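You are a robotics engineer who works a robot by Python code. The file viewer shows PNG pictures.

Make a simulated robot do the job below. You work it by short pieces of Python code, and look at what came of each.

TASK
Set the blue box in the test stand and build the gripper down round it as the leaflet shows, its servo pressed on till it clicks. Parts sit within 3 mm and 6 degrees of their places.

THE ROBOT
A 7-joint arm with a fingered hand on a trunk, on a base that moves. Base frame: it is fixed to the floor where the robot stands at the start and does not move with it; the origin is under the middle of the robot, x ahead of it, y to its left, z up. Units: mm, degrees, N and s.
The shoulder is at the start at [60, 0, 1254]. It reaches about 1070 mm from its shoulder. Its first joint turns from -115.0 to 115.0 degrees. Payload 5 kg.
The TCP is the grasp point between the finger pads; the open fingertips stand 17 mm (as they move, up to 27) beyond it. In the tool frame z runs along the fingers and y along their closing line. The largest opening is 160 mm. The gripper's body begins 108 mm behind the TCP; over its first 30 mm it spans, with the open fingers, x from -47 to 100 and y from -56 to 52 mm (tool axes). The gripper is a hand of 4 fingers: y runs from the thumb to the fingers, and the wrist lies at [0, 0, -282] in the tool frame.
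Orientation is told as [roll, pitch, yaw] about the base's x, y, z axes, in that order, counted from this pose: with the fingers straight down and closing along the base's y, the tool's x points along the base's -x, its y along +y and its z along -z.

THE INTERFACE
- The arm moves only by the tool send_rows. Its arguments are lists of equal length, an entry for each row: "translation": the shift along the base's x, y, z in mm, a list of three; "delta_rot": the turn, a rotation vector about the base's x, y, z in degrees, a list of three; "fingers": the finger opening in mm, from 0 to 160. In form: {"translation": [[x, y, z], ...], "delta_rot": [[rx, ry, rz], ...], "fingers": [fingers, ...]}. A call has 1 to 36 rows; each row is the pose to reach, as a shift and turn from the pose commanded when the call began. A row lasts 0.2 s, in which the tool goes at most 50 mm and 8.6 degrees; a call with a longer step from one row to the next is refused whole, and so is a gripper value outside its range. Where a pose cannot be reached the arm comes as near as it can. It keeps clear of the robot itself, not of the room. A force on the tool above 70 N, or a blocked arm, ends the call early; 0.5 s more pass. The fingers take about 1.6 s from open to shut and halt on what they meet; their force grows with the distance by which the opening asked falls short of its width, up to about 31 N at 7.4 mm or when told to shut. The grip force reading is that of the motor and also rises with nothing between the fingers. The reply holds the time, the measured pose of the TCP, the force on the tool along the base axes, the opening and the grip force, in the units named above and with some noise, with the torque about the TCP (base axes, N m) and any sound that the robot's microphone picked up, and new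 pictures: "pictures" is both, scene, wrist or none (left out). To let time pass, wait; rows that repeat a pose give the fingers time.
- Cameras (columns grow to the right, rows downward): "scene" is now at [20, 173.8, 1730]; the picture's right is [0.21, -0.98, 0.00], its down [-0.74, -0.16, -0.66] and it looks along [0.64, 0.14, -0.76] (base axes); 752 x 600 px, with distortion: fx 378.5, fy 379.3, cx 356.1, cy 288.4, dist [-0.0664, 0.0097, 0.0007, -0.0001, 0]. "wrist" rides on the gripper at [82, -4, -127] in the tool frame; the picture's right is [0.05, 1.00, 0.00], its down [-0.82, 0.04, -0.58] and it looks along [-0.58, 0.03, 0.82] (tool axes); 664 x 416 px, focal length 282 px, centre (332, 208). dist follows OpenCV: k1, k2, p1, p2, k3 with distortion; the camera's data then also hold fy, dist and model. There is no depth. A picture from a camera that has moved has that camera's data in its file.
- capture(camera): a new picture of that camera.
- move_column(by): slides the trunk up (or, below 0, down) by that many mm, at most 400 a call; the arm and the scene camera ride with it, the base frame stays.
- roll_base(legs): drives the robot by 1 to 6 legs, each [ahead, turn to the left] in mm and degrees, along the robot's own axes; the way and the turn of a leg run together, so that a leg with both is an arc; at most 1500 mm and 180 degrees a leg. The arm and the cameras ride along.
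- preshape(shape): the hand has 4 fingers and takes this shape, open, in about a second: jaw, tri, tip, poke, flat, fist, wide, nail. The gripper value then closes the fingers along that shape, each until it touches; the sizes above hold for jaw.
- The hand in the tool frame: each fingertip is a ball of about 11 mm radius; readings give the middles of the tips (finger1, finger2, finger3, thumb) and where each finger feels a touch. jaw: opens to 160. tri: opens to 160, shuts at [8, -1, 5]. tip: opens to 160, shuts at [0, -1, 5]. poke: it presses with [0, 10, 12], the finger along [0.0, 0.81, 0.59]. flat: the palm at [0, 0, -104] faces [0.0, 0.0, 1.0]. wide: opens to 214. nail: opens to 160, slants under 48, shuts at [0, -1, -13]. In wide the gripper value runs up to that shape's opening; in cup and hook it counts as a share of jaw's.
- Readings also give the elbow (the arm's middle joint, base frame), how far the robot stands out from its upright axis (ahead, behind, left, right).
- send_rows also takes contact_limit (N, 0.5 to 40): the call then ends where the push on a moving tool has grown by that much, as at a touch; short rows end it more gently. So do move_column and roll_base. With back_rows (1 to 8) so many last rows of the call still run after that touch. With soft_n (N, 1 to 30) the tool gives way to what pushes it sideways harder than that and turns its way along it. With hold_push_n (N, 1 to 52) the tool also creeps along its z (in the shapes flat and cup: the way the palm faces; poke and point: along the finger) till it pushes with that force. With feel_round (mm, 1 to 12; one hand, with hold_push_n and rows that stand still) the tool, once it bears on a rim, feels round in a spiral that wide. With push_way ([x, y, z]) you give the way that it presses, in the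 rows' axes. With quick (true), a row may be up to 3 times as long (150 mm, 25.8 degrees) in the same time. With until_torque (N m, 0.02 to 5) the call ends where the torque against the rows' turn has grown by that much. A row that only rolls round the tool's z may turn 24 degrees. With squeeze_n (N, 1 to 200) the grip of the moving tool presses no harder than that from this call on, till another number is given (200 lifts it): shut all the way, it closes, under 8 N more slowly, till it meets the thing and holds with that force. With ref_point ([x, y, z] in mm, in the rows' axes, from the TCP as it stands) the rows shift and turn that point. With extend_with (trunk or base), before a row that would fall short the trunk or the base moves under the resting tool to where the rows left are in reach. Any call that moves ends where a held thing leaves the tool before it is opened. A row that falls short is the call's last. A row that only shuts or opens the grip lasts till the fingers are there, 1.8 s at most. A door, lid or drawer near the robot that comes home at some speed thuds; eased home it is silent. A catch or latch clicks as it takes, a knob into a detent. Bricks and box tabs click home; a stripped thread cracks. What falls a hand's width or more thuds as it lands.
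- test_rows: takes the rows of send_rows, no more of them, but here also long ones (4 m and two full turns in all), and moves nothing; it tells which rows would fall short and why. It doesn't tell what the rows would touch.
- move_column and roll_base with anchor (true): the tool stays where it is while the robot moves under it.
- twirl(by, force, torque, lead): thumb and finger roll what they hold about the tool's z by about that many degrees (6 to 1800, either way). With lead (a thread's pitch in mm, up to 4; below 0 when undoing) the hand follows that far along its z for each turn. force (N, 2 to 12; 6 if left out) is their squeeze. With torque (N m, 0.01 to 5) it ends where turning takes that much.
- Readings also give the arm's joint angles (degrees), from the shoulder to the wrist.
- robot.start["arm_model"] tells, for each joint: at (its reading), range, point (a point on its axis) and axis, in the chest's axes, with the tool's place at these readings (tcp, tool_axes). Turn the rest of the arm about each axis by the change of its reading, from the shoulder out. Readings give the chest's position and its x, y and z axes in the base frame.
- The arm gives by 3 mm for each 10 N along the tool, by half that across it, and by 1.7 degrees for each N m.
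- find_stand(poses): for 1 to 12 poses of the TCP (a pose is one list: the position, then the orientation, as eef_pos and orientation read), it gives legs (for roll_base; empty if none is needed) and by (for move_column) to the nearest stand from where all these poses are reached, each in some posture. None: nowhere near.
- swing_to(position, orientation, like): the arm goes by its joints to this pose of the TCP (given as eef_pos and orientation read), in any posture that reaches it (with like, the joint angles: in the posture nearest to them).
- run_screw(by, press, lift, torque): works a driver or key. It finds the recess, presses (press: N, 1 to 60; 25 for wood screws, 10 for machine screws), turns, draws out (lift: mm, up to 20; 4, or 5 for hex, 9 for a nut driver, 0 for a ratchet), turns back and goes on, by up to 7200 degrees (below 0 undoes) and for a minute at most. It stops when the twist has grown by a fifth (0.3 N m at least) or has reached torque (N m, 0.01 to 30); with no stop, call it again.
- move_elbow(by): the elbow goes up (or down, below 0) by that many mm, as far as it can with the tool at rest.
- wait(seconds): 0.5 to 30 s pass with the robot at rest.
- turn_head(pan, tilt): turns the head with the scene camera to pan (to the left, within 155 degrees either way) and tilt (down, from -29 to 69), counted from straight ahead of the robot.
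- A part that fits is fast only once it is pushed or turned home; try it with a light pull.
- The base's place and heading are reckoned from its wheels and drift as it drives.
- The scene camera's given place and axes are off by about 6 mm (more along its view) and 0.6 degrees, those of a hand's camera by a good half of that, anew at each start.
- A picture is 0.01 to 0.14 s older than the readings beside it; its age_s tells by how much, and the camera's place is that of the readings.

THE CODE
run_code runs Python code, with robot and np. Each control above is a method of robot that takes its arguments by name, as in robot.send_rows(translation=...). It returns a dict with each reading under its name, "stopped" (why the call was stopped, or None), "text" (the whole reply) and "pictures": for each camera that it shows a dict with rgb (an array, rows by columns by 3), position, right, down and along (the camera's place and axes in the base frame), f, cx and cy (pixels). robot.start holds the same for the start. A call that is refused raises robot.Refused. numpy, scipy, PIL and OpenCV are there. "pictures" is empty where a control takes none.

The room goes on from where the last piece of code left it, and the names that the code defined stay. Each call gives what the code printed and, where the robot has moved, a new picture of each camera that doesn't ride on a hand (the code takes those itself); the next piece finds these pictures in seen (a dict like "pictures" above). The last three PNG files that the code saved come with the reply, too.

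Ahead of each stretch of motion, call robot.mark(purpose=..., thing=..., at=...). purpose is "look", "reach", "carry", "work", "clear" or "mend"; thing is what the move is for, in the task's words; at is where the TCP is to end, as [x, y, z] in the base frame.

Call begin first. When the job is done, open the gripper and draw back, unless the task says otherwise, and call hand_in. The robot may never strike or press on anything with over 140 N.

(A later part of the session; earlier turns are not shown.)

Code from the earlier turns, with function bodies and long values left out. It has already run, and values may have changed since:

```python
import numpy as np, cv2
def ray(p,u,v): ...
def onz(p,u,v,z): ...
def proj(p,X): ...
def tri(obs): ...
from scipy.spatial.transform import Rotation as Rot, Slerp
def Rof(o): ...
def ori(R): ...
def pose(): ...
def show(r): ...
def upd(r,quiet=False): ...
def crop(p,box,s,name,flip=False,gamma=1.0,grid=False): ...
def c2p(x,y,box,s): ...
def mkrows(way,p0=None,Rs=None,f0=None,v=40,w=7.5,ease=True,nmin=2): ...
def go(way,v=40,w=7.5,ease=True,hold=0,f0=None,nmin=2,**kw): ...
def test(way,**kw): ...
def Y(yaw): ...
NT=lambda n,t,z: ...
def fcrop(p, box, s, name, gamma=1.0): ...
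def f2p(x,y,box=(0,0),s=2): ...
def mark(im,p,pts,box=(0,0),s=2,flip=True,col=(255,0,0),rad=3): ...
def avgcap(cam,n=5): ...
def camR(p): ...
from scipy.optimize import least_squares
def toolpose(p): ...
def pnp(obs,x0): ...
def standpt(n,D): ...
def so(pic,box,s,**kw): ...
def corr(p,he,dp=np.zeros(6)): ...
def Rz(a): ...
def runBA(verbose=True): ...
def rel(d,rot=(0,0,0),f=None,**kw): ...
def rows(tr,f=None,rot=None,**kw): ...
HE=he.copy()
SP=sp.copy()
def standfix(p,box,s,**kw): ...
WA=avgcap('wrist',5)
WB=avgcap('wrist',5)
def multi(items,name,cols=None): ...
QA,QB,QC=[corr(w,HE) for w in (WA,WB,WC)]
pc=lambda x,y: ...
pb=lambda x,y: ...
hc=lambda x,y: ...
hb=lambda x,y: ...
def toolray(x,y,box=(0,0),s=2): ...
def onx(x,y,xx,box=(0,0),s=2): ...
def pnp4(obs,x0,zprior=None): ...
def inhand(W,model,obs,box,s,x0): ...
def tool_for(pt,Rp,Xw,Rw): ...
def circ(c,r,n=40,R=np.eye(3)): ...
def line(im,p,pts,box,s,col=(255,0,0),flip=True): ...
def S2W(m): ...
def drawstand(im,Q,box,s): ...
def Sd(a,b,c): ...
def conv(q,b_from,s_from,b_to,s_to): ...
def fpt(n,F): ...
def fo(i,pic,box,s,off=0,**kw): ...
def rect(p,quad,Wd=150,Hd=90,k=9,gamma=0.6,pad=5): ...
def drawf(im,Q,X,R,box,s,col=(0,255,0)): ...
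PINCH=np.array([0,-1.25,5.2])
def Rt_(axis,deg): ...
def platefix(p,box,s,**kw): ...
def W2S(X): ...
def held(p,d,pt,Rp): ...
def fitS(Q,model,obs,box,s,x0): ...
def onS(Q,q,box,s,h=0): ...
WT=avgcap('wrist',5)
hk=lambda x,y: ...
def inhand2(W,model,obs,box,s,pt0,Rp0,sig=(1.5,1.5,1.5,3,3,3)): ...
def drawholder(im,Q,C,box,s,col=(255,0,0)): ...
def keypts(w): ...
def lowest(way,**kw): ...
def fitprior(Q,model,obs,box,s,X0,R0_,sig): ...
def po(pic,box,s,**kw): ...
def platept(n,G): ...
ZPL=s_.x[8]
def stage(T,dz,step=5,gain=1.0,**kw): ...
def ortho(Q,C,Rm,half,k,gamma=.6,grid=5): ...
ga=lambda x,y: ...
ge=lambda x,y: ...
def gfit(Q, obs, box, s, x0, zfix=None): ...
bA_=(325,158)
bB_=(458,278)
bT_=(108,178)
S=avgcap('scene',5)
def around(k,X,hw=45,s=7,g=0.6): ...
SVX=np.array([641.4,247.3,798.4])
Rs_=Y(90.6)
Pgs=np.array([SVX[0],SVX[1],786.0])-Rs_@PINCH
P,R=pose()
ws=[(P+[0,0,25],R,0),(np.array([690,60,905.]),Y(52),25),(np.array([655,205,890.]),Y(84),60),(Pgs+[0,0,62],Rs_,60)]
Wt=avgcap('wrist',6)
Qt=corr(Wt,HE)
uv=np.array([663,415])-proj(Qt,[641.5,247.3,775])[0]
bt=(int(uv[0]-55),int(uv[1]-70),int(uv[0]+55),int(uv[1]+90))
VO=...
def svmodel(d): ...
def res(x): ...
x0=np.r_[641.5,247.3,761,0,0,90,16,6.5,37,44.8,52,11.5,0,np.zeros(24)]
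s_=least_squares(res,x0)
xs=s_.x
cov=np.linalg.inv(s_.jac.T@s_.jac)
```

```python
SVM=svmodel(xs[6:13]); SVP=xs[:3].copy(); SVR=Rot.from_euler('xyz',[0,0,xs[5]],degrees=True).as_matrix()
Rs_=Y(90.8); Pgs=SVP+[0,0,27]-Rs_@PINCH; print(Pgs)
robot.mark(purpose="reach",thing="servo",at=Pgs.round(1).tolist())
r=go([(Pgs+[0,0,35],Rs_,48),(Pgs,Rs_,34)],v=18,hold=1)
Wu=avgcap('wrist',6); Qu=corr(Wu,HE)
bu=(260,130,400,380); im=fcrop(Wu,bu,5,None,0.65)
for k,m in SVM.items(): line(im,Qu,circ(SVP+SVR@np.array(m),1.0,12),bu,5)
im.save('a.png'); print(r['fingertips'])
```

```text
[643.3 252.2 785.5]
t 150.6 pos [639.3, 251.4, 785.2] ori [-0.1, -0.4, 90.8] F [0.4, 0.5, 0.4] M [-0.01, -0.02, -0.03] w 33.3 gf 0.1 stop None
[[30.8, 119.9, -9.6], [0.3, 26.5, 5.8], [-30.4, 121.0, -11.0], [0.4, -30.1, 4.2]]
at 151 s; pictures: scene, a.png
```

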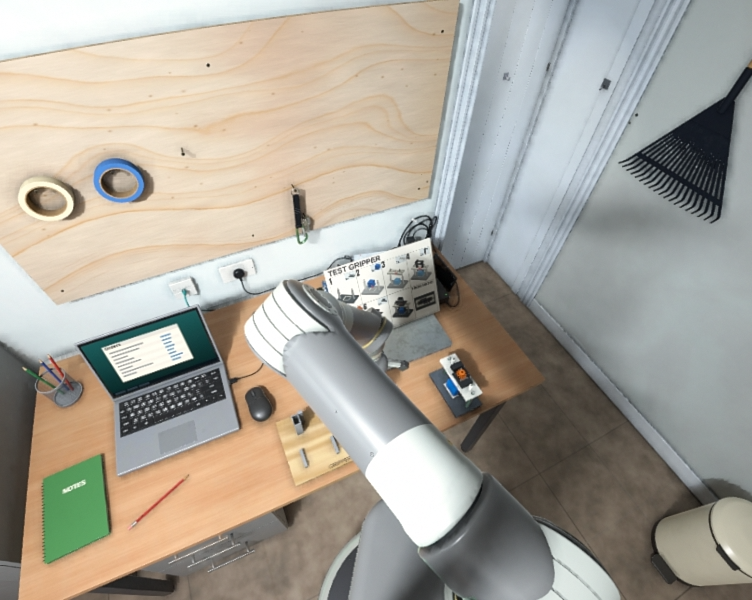

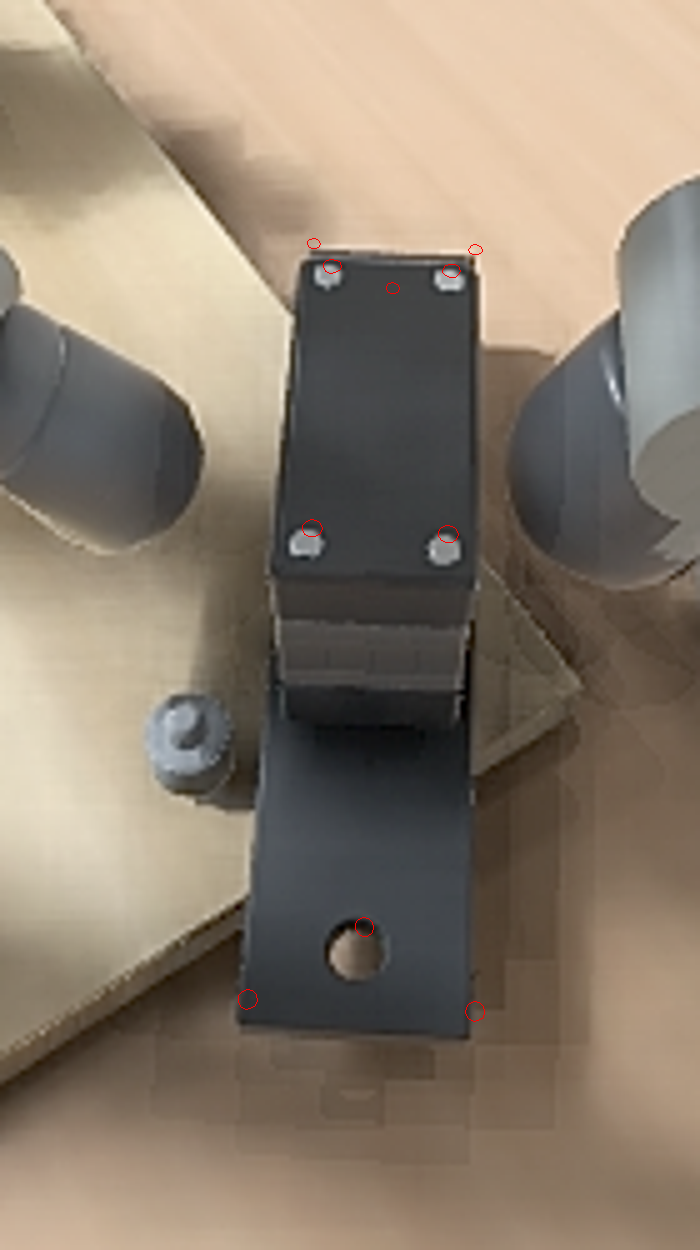

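```python
ou=dict(FL=(328,275),FR=(449,279),NL=(306,543),NR=(444,550),hN=(357,949),bNL=(238,1023),bNR=(469,1035),bFL=(311,253),bFR=(472,258))
VO2=[(Wu,bu,5,ou)]+VO
def res(x):
    Rv=Rot.from_euler('xyz',x[3:6],degrees=True).as_matrix(); M_=svmodel(x[6:13]); out=[]
    for i,(p,b,s_,o) in enumerate(VO2):
        dpp=x[13+6*i:19+6*i]; Q_=corr(p,HE,dpp)
        for k,q in o.items(): out.append((proj(Q_,x[:3]+Rv@np.array(M_[k]))[0]-f2p(*q,b,s_))/.35)
        out.append(dpp/np.array([.1,.1,.1,.1,.1,.1] if i==0 else [2.5,2.5,1.2,.2,.2,.3]))
    out.append([(x[9]-44.79)/.15,x[3]/.3,x[4]/.3,x[12]/.2])
    return np.concatenate(out)
s_=least_squares(res,np.r_[xs[:13],np.zeros(30)]); xs=s_.x; cov=np.linalg.inv(s_.jac.T@s_.jac)
print(xs[:13].round(2)); print(np.sqrt(np.diag(cov))[:13].round(2)); print(xs[13:].reshape(5,6).round(1)); print(np.sqrt(np.mean(s_.fun**2)))
SVM=svmodel(np.r_[xs[6:12],0]); SVP=xs[:3].copy(); SVR=Rot.from_euler('xyz',xs[3:6],degrees=True).as_matrix()
Pt,Rt=toolpose(Wu); print(Pt, 'body centre at pinch height in tool',Rt.T@(SVP+[0,0,27]-Pt), 'pinch',PINCH)
```

```text
[644.1 249.4 755.1   0.1   0.2  90.7  16.8   6.6  37.4  44.6  52.5  11.9   0. ]
[0.1 0.3 0.7 0.1 0.2 0.1 0.1 0.1 0.3 0.1 0.2 0.1 0.2]
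[[-0.   0.  -0.   0.  -0.   0. ]
 [-0.4 -2.3  0.7 -0.1  0.1 -0.2]
 [-0.6 -2.7  1.4 -0.  -0.   0.2]
 [-0.7 -0.3  0.7  0.1 -0.1 -0.1]
 [ 1.7 -3.6 -0.1 -0.  -0.  -0.1]]
0.5992135133250065
[639.4 251.2 785.2] body centre at pinch height in tool [ 1.9 -4.7  3. ] pinch [ 0.  -1.2  5.2]
at 151 s; pictures: none, as the robot has not moved
```

```python
r=rows([[1.0,-0.6,0.3],[2.0,-1.2,0.6],[2.0,-1.2,0.6]],f=[31,28,28])
P,R=pose(); print('body centre in tool',R.T@(SVP+[0,0,27]-P))
```

```text
t 151.7 pos [640.8, 252.0, 785.6] ori [-0.1, -0.4, 90.8] F [-0.5, 0.6, 0.1] M [-0.01, 0.0, -0.02] w 29.0 gf 0.1 stop None
body centre in tool [ 2.7 -3.3  3.4]
at 152 s; pictures: scene
```

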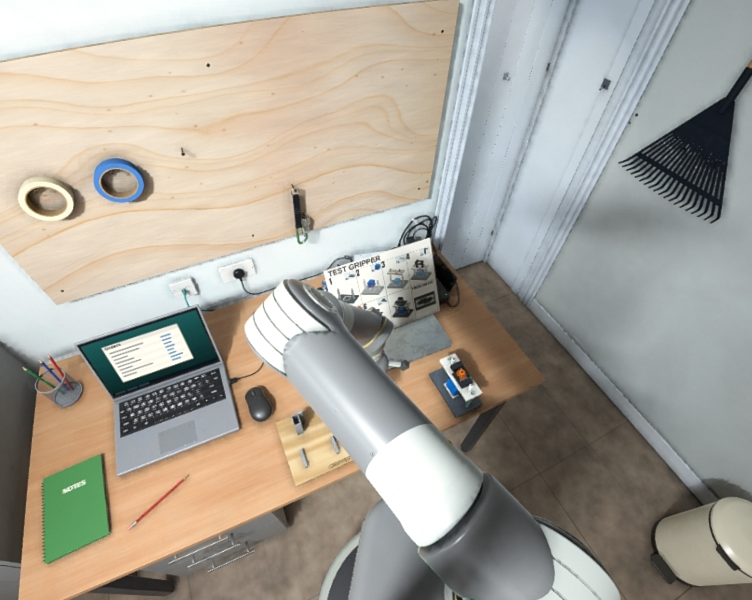

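```python
r=rows([[1.5,-1.8,0],[1.5,-1.8,0],[1.5,-1.8,0],[1.5,-1.8,0]],f=[25,0,0,0],squeeze_n=7)
print(r['fingertips']); print([l for l in r['text'].split('\n') if 'touch' in l or 'sound' in l])
Wv=avgcap('wrist',6); fcrop(Wv,bu,5,'a.png',0.65)
```

```text
t 153.4 pos [642.4, 249.6, 785.8] ori [-0.1, -0.4, 90.8] F [0.2, -0.3, 0.2] M [-0.01, -0.01, 0.0] w 16.7 gf 6.7 stop None
[[29.7, 109.8, -2.3], [0.5, 17.6, 5.9], [-30.5, 108.9, -1.6], [0.5, -21.1, 3.8]]
['touch: [-, [0.1, 9.4, 6.5], -, [0.2, -10.2, 4.2]]']
at 153 s; pictures: scene, a.png
```

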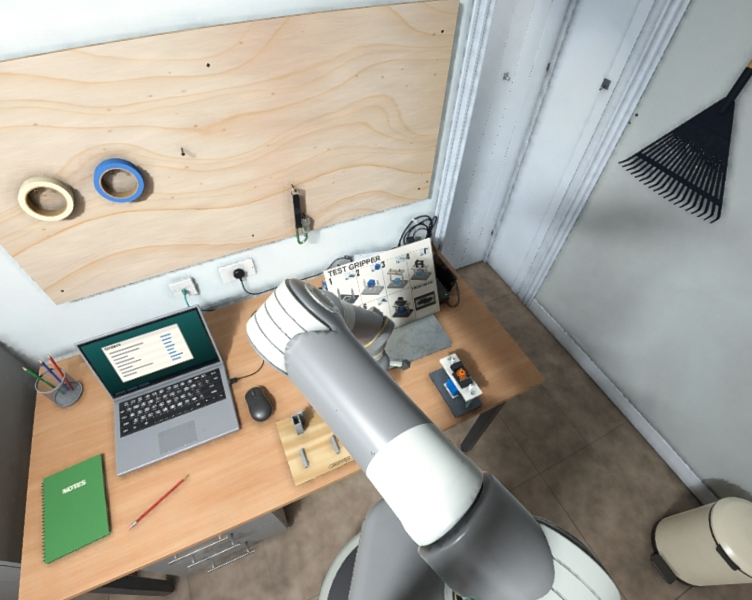

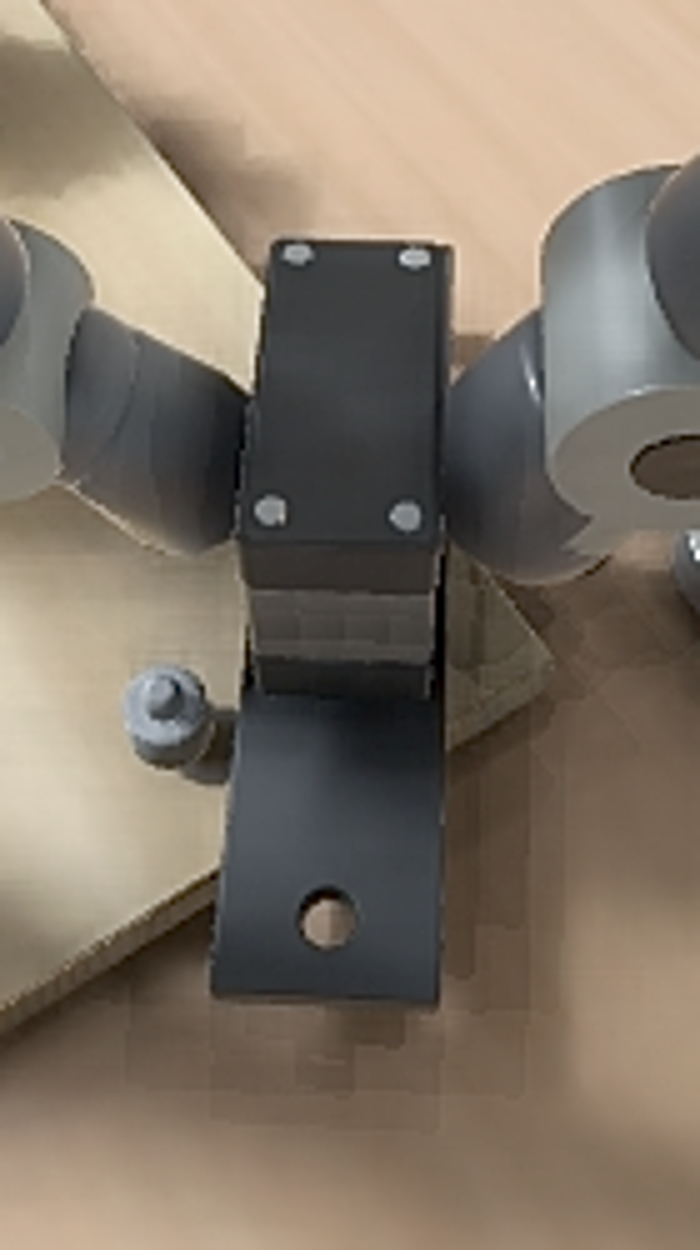

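```python
ov=dict(FL=(297,253),FR=(414,258),NL=(270,510),NR=(405,516),hN=(328,917),bNL=(211,992),bNR=(439,1001))
Pt,Rt=toolpose(Wv); pt0=Rt.T@(SVP-Pt); Rp0=Rt.T@SVR
ptS,RS=inhand2(Wv,SVM,ov,bu,5,pt0,Rp0,[2,2,.7,2,2,2]); print(ptS,Rot.from_matrix(Rp0.T@RS).as_rotvec(degrees=True))
Xw=S2W([0,0,ZPL+28.4+4.5+18]); Ph,Rh=tool_for(ptS,RS,Xw,Rz(SP[3])); print(Ph,ori(Rh))
Rh=Y(37.0); Ph=Xw-Rh@ptS; print(Ph)
P,R=pose()
wv=[(P+[0,0,25],R,0),(P+[3,-15,85],Y(86),0),(np.array([675,130,918.]),Y(64),0),(Ph+[-4,25,12],Y(41),0),(Ph,Rh,0)]
test(wv,v=32,w=6)
robot.mark(purpose="carry",thing="servo",at=(Ph-[0,0,26]).round(1).tolist())
r=go(wv,v=32,w=6,hold=2)
Ww=avgcap('wrist',6); bw=(240,130,420,400); fcrop(Ww,bw,5,'a.png',0.8)
```

```text
in hand change [-0.5 -1.1 -0.6  0.5  1.  -0.2] rms px 0.19
[-0.9 -1.3 30.4] [-0.5  1.   0.2]
[700.1  -1.7 911.1] [ 0.4 -1.5 36.9]
[700.6  -1.  911.1]
every row is in reach
fingertips at the last pose, as now bent (base frame): [[611.0, 68.0, 914.0], [690.0, 13.0, 906.0], [659.0, 104.0, 914.0], [714.0, -18.0, 908.0]]
t 156.6 pos [701.2, -3.5, 911.2] ori [0.1, -0.1, 37.4] F [0.1, 0.4, 0.3] M [-0.03, 0.02, 0.02] w 16.0 gf 6.9 stop None
at 157 s; pictures: scene, a.png
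```

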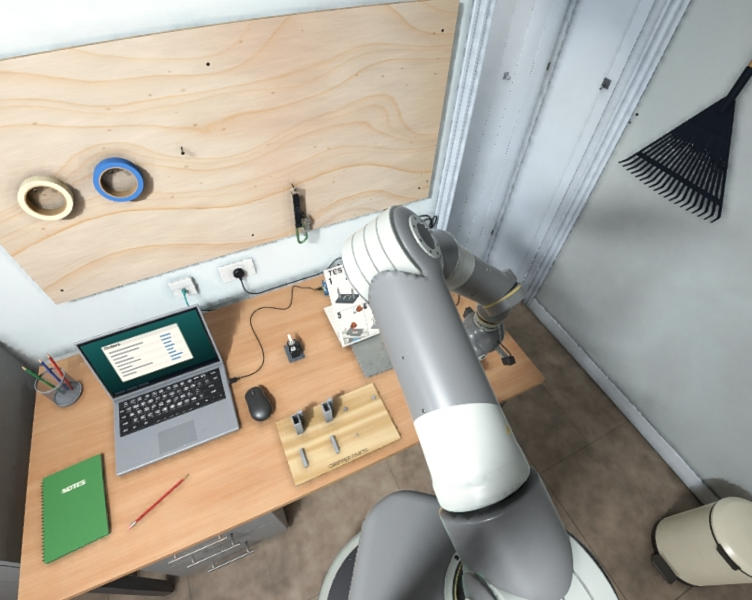

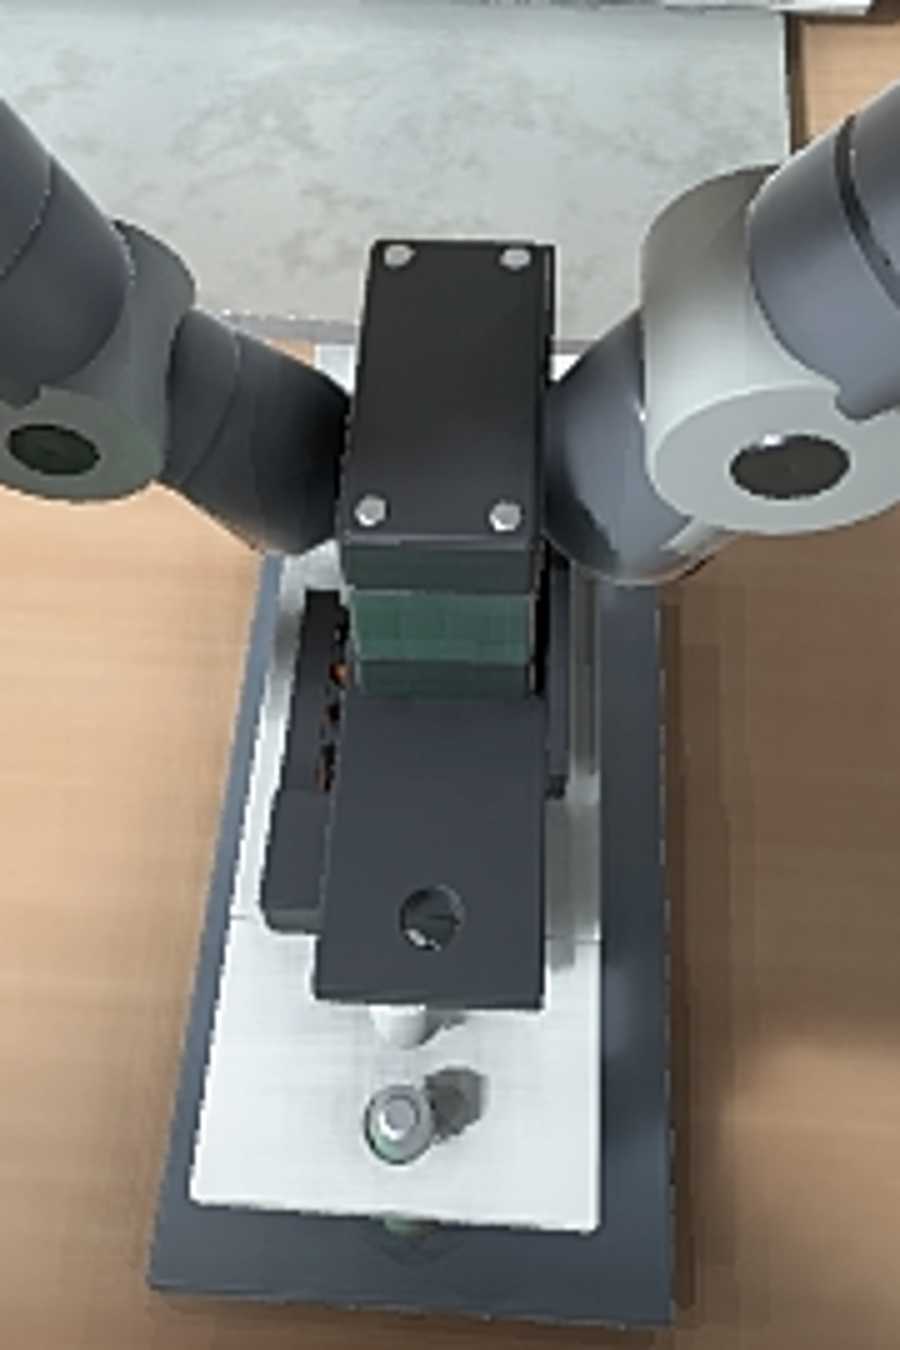

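```python
ow_=dict(FL=(398,255),FR=(516,258),NL=(370,511),NR=(505,516),hN=(432,916),bNL=(314,991),bNR=(543,1000))
ptS2,RS2=inhand2(Ww,SVM,ow_,bw,5,ptS,RS,[1,1,.5,1.5,1.5,1.5])
Qw,dw=platefix(Ww,bw,5,cNL=(190,1199),cNR=(599,1229),seNL=(229,917),seNR=(600,942),postN=(396,1115),cFL=(314,346))
Xs,Rs2=held(Ww,dw,ptS2,RS2)
for k in('hN','hF'): print(k,W2S(Xs+Rs2@np.array(SVM[k]))-[0,0,ZPL])
im=fcrop(Ww,bw,5,None,0.8)
for sg in(-1,1):
    line(im,Qw,circ(S2W([sg*44.8,0,ZPL]),5),bw,5); line(im,Qw,circ(S2W([sg*44.8,0,ZPL+28.4]),1.5),bw,5,(0,255,0)); line(im,Qw,circ(S2W([sg*44.8,0,ZPL+21]),5),bw,5,(255,255,0))
    line(im,Qw,circ(Xs+Rs2@np.array([sg*44.8,0,0]),3.2),bw,5,(0,255,255))
im.save('a.png')
```

```text
in hand change [-0.1 -0.5  0.1  0.7 -0.2  0.2] rms px 0.17
dp [0.64, -1.2, -0.29, -0.0, -0.01, 0.09] res [0.2, -0.2, 0.0, 0.2, -0.2, -0.7, 0.1, -0.2, -0.0, 0.6, -0.1, 0.3]
held in stand frame [-0.7 -3.9 51.2] [-1.   1.3  0.4]
hN [-45.3  -4.3  52.3]
hF [43.9 -3.6 50.2]
at 157 s; pictures: a.png
```

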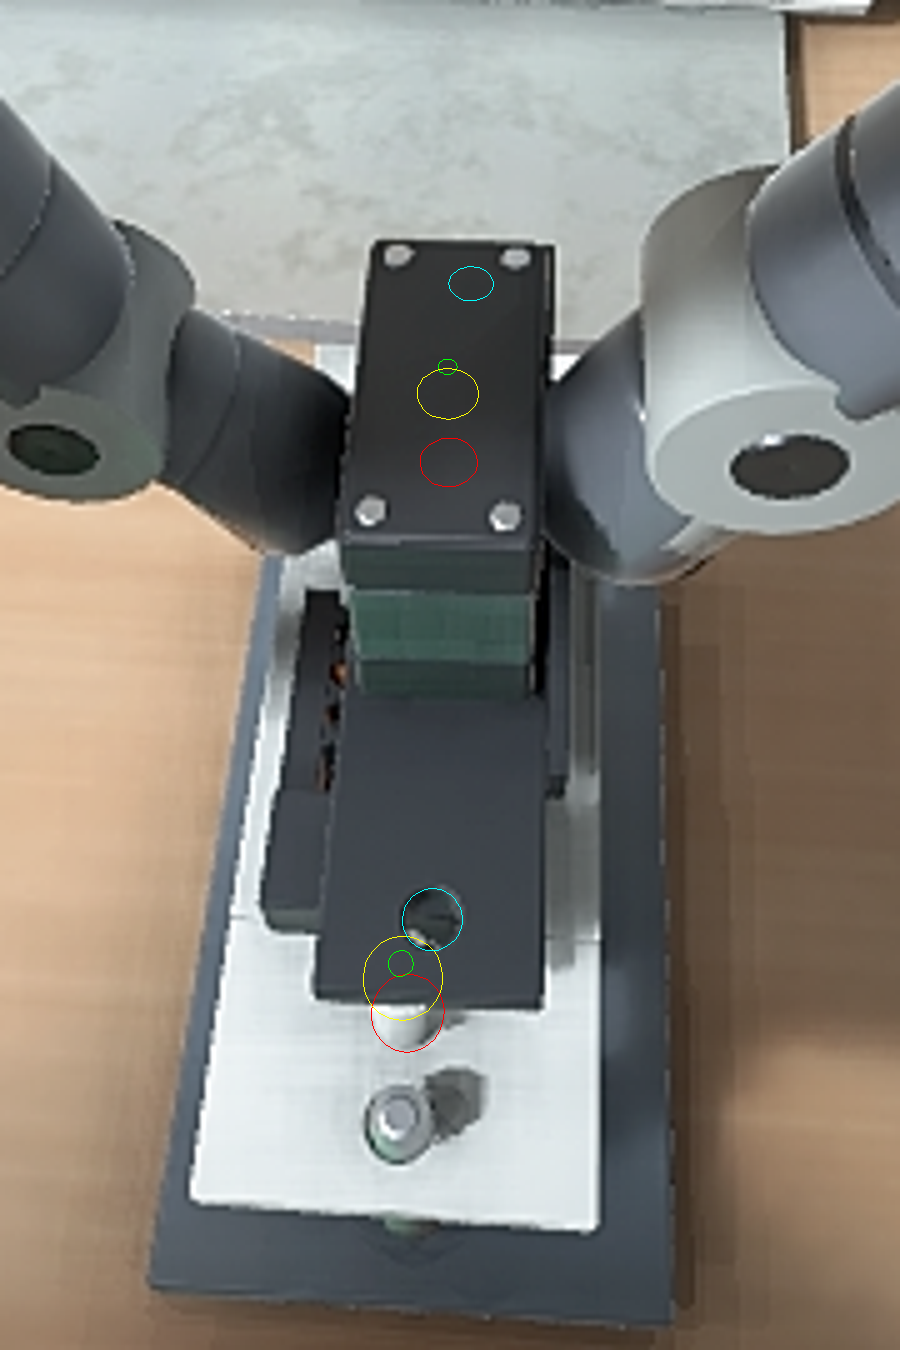

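```python
P,R=pose()
Rd_=Rz(SP[3])@Rs2.T   # turn that levels the bridge
rv=Rot.from_matrix(Rd_).as_rotvec(degrees=True)*0.9
Xt=S2W([0,0,ZPL+36.5]); sh=Xt-Xs-(Rot.from_rotvec(rv,degrees=True).as_matrix()@(R@ptS2)-R@ptS2)
print(rv,sh,Rz(-SP[3])@sh)
sh2=sh.copy(); sh2[:2]*=0.75
r=rows([sh2*[.5,.5,.3],sh2*[.9,.9,.7],sh2,sh2],rot=[rv*.5,rv*.9,rv,rv])
Wx=avgcap('wrist',6); fcrop(Wx,bw,5,'a.png',0.8)
Xs,Rs3=held(Wx,dw,ptS2,RS2)
```

```text
[ 1.5 -0.4 -0.4] [ -2.    2.8 -14.7] [  0.    3.4 -14.7]
t 157.7 pos [699.5, -1.0, 897.3] ori [1.3, -1.0, 36.8] F [-0.2, 0.3, -1.0] M [0.01, -0.02, 0.01] w 16.0 gf 6.8 stop None
held in stand frame [ 1.5 -1.  36.8] [0.2 0.3 0.1]
at 158 s; pictures: scene, a.png
```

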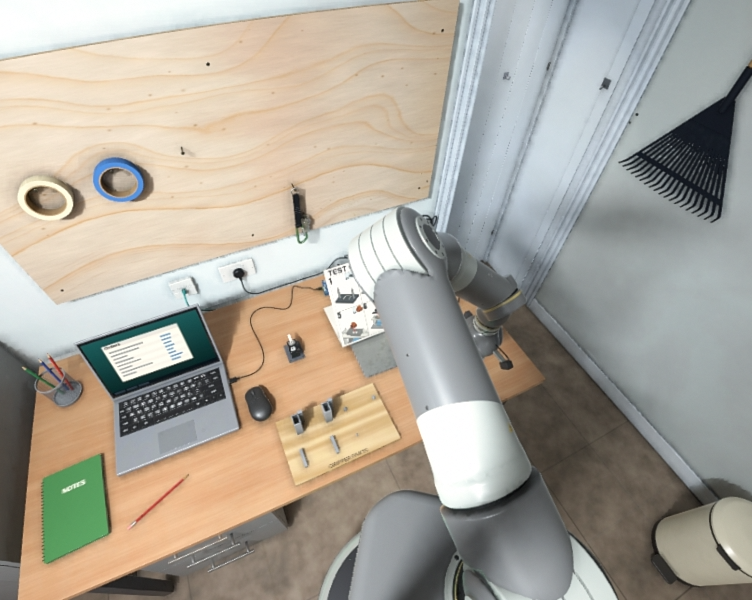

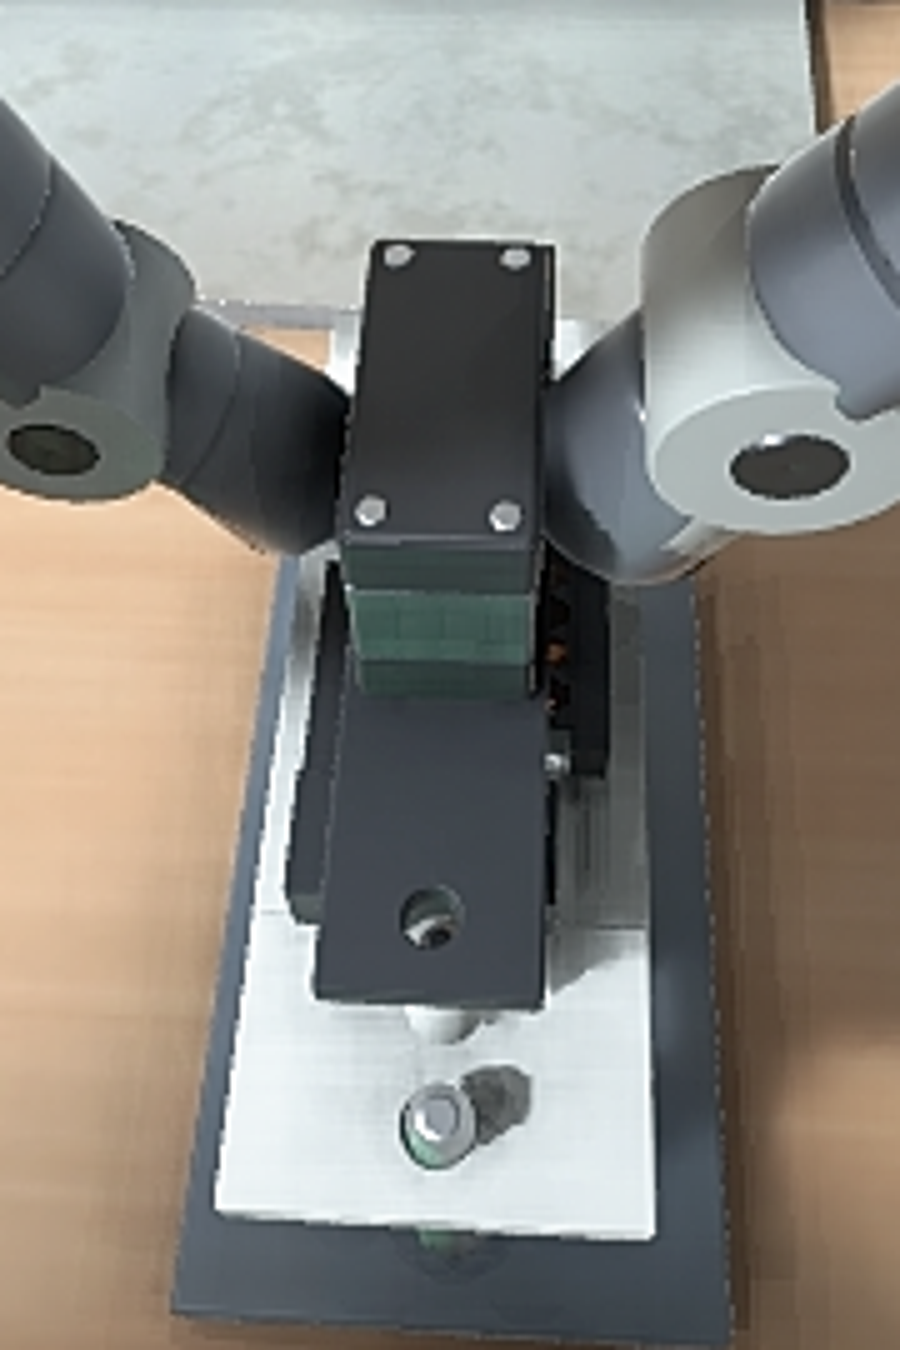

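```python
Qx,dx=platefix(Wx,bw,5,cNL=(215,1211),cNR=(655,1238),seNL=(256,909),seNR=(647,928),postN=(434,1116),cFL=(331,313))
Xs,Rs3=held(Wx,dx,ptS2,RS2)
for k in('hN','hF'): print(k,W2S(Xs+Rs3@np.array(SVM[k]))-[0,0,ZPL])
bz=(295,285,360,375); im=fcrop(Wx,bz,14,None,0.8); im0=im.copy()
sg=-1
line(im,Qx,circ(S2W([sg*44.8,0,ZPL]),4.5),bz,14); line(im,Qx,circ(S2W([sg*44.8,0,ZPL+28.4]),1.5),bz,14,(0,255,0)); line(im,Qx,circ(S2W([sg*44.8,0,ZPL+21]),4.5),bz,14,(255,255,0))
line(im,Qx,circ(Xs+Rs3@np.array([sg*44.6,0,0]),3.2),bz,14,(0,255,255));line(im,Qx,circ(Xs+Rs3@np.array([sg*44.6,0,-4.5]),3.2),bz,14,(0,155,255))
multi([im0,im],'a.png')
```

```text
dp [-0.75, -0.62, 0.33, -0.08, 0.12, -0.04] res [0.4, -0.1, -0.3, 0.2, 0.6, -0.6, -0.3, -0.5, -0.2, 0.8, -0.3, -0.1]
held in stand frame [ 0.7  0.3 37.4] [ 0.2  0.5 -0. ]
hN [-44.    0.3  37.7]
hF [45.3  0.2 37. ]
at 158 s; pictures: a.png
```

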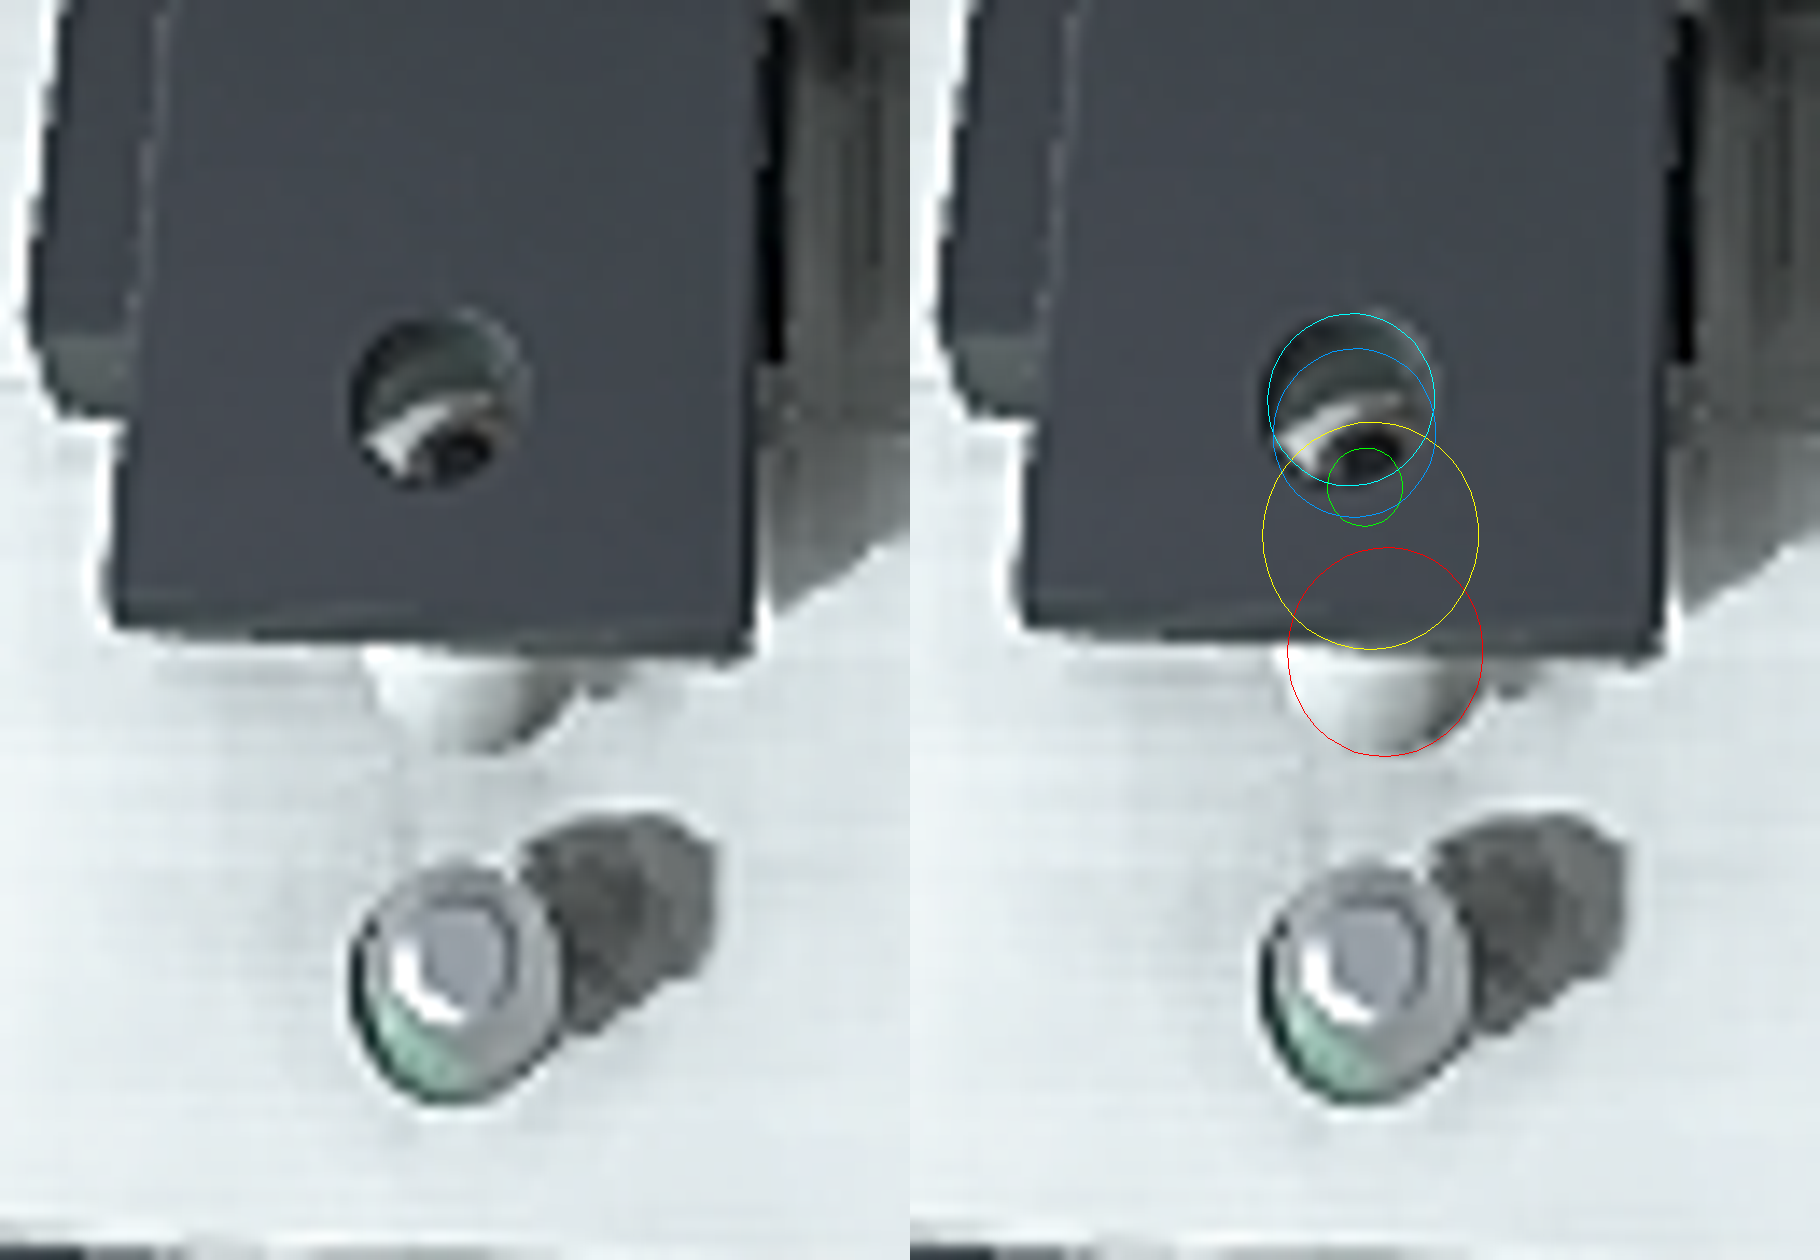

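```python
r=rows([[0,0,-z] for z in (2,4,6,8,10,11.5,13,14.5,16)],contact_limit=4)
print(r['text'])
Wy=avgcap('wrist',6); multi([fcrop(Wy,bw,4.6,None,0.8),fcrop(Wy,bz,14,None,0.8)],'a.png')
Xs,Rs3=held(Wy,dx,ptS2,RS2)
```

```text
t 159.2 pos [698.3, 2.7, 892.8] ori [1.3, -1.1, 36.9] F [0.2, -0.3, 1.8] M [0.01, 0.0, 0.02] w 15.8 gf 6.8 stop stopped in row 5: the force on the tool changed by as much as was asked; the commanded pose now lies on the row's line, as far along as the tool got
time_s: 159.2
eef_pos: [698.3, 2.7, 892.8]
orientation: [1.3, -1.1, 36.9]
contact_force: [0.2, -0.3, 1.8]
moment: [0.01, 0.0, 0.02]
gripper_width: 15.8
grip_force: 6.8
shape: tip
fingertips: [[30.1, 102.9, 0.9], [0.5, 17.6, 5.9], [-30.2, 101.4, 2.0], [0.5, -21.1, 3.8]]
touch: [-, [0.8, 10.1, 5.9], -, [0.5, -10.0, 3.6]]
joint angles: [-37.5, 65.8, -47.6, 107.3, -91.4, -53.8, 13.2]
elbow: [498.1, 199.3, 1444.9]
joints allow a turn about the tool's z of: [150.0, -190.0]
trunk travel left (down, up): [-920.0, 70.0]
robot x, y, heading: [133.8, -0.3, 0.1]
stands out: [634.0, 302.0, 345.0, 345.0]
chest position: [131.0, -0.1, 1310.4]
chest axes: [[1.0, 0.0007, 0.0], [-0.0007, 1.0, -0.0002], [0.0, 0.0002, 1.0]]
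head pan, tilt: [12.3, 49.0]
stopped in row 5: the force on the tool changed by as much as was asked; the commanded pose now lies on the row's line, as far along as the tool got
held in stand frame [ 0.9  2.9 31.9] [ 0.3  0.4 -0.2]
at 159 s; pictures: scene, a.png
```

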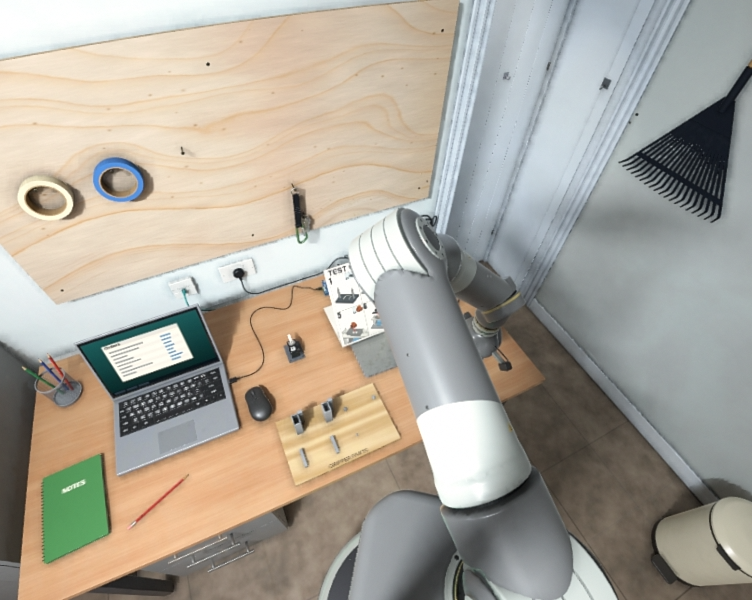

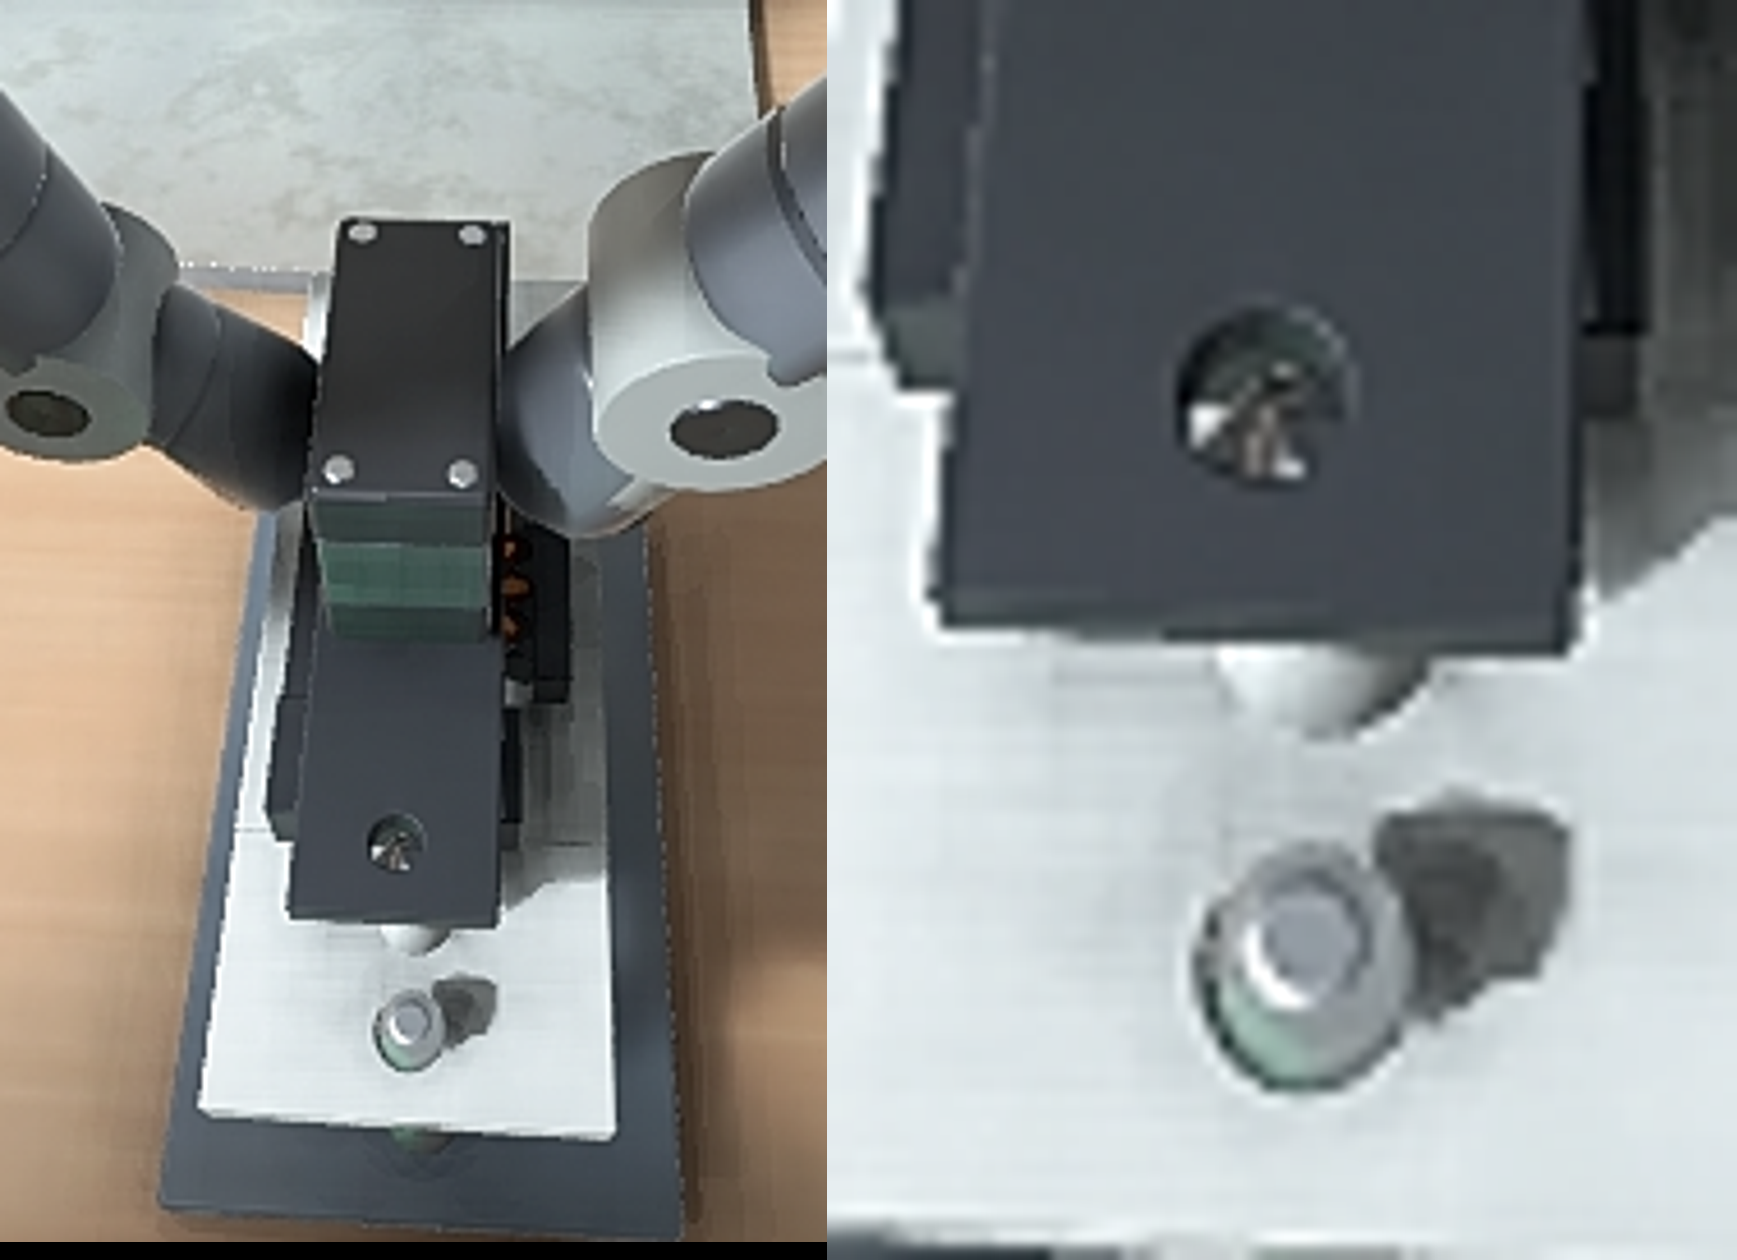

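```python
im1=fcrop(Wy,bw,5,'a.png',0.8)
bz2=(312,300,342,330)
multi([fcrop(Wx,bz2,28,None,0.6),fcrop(Wy,bz2,28,None,0.6)],'b.png')
```

```text
at 159 s; pictures: a.png, b.png
```

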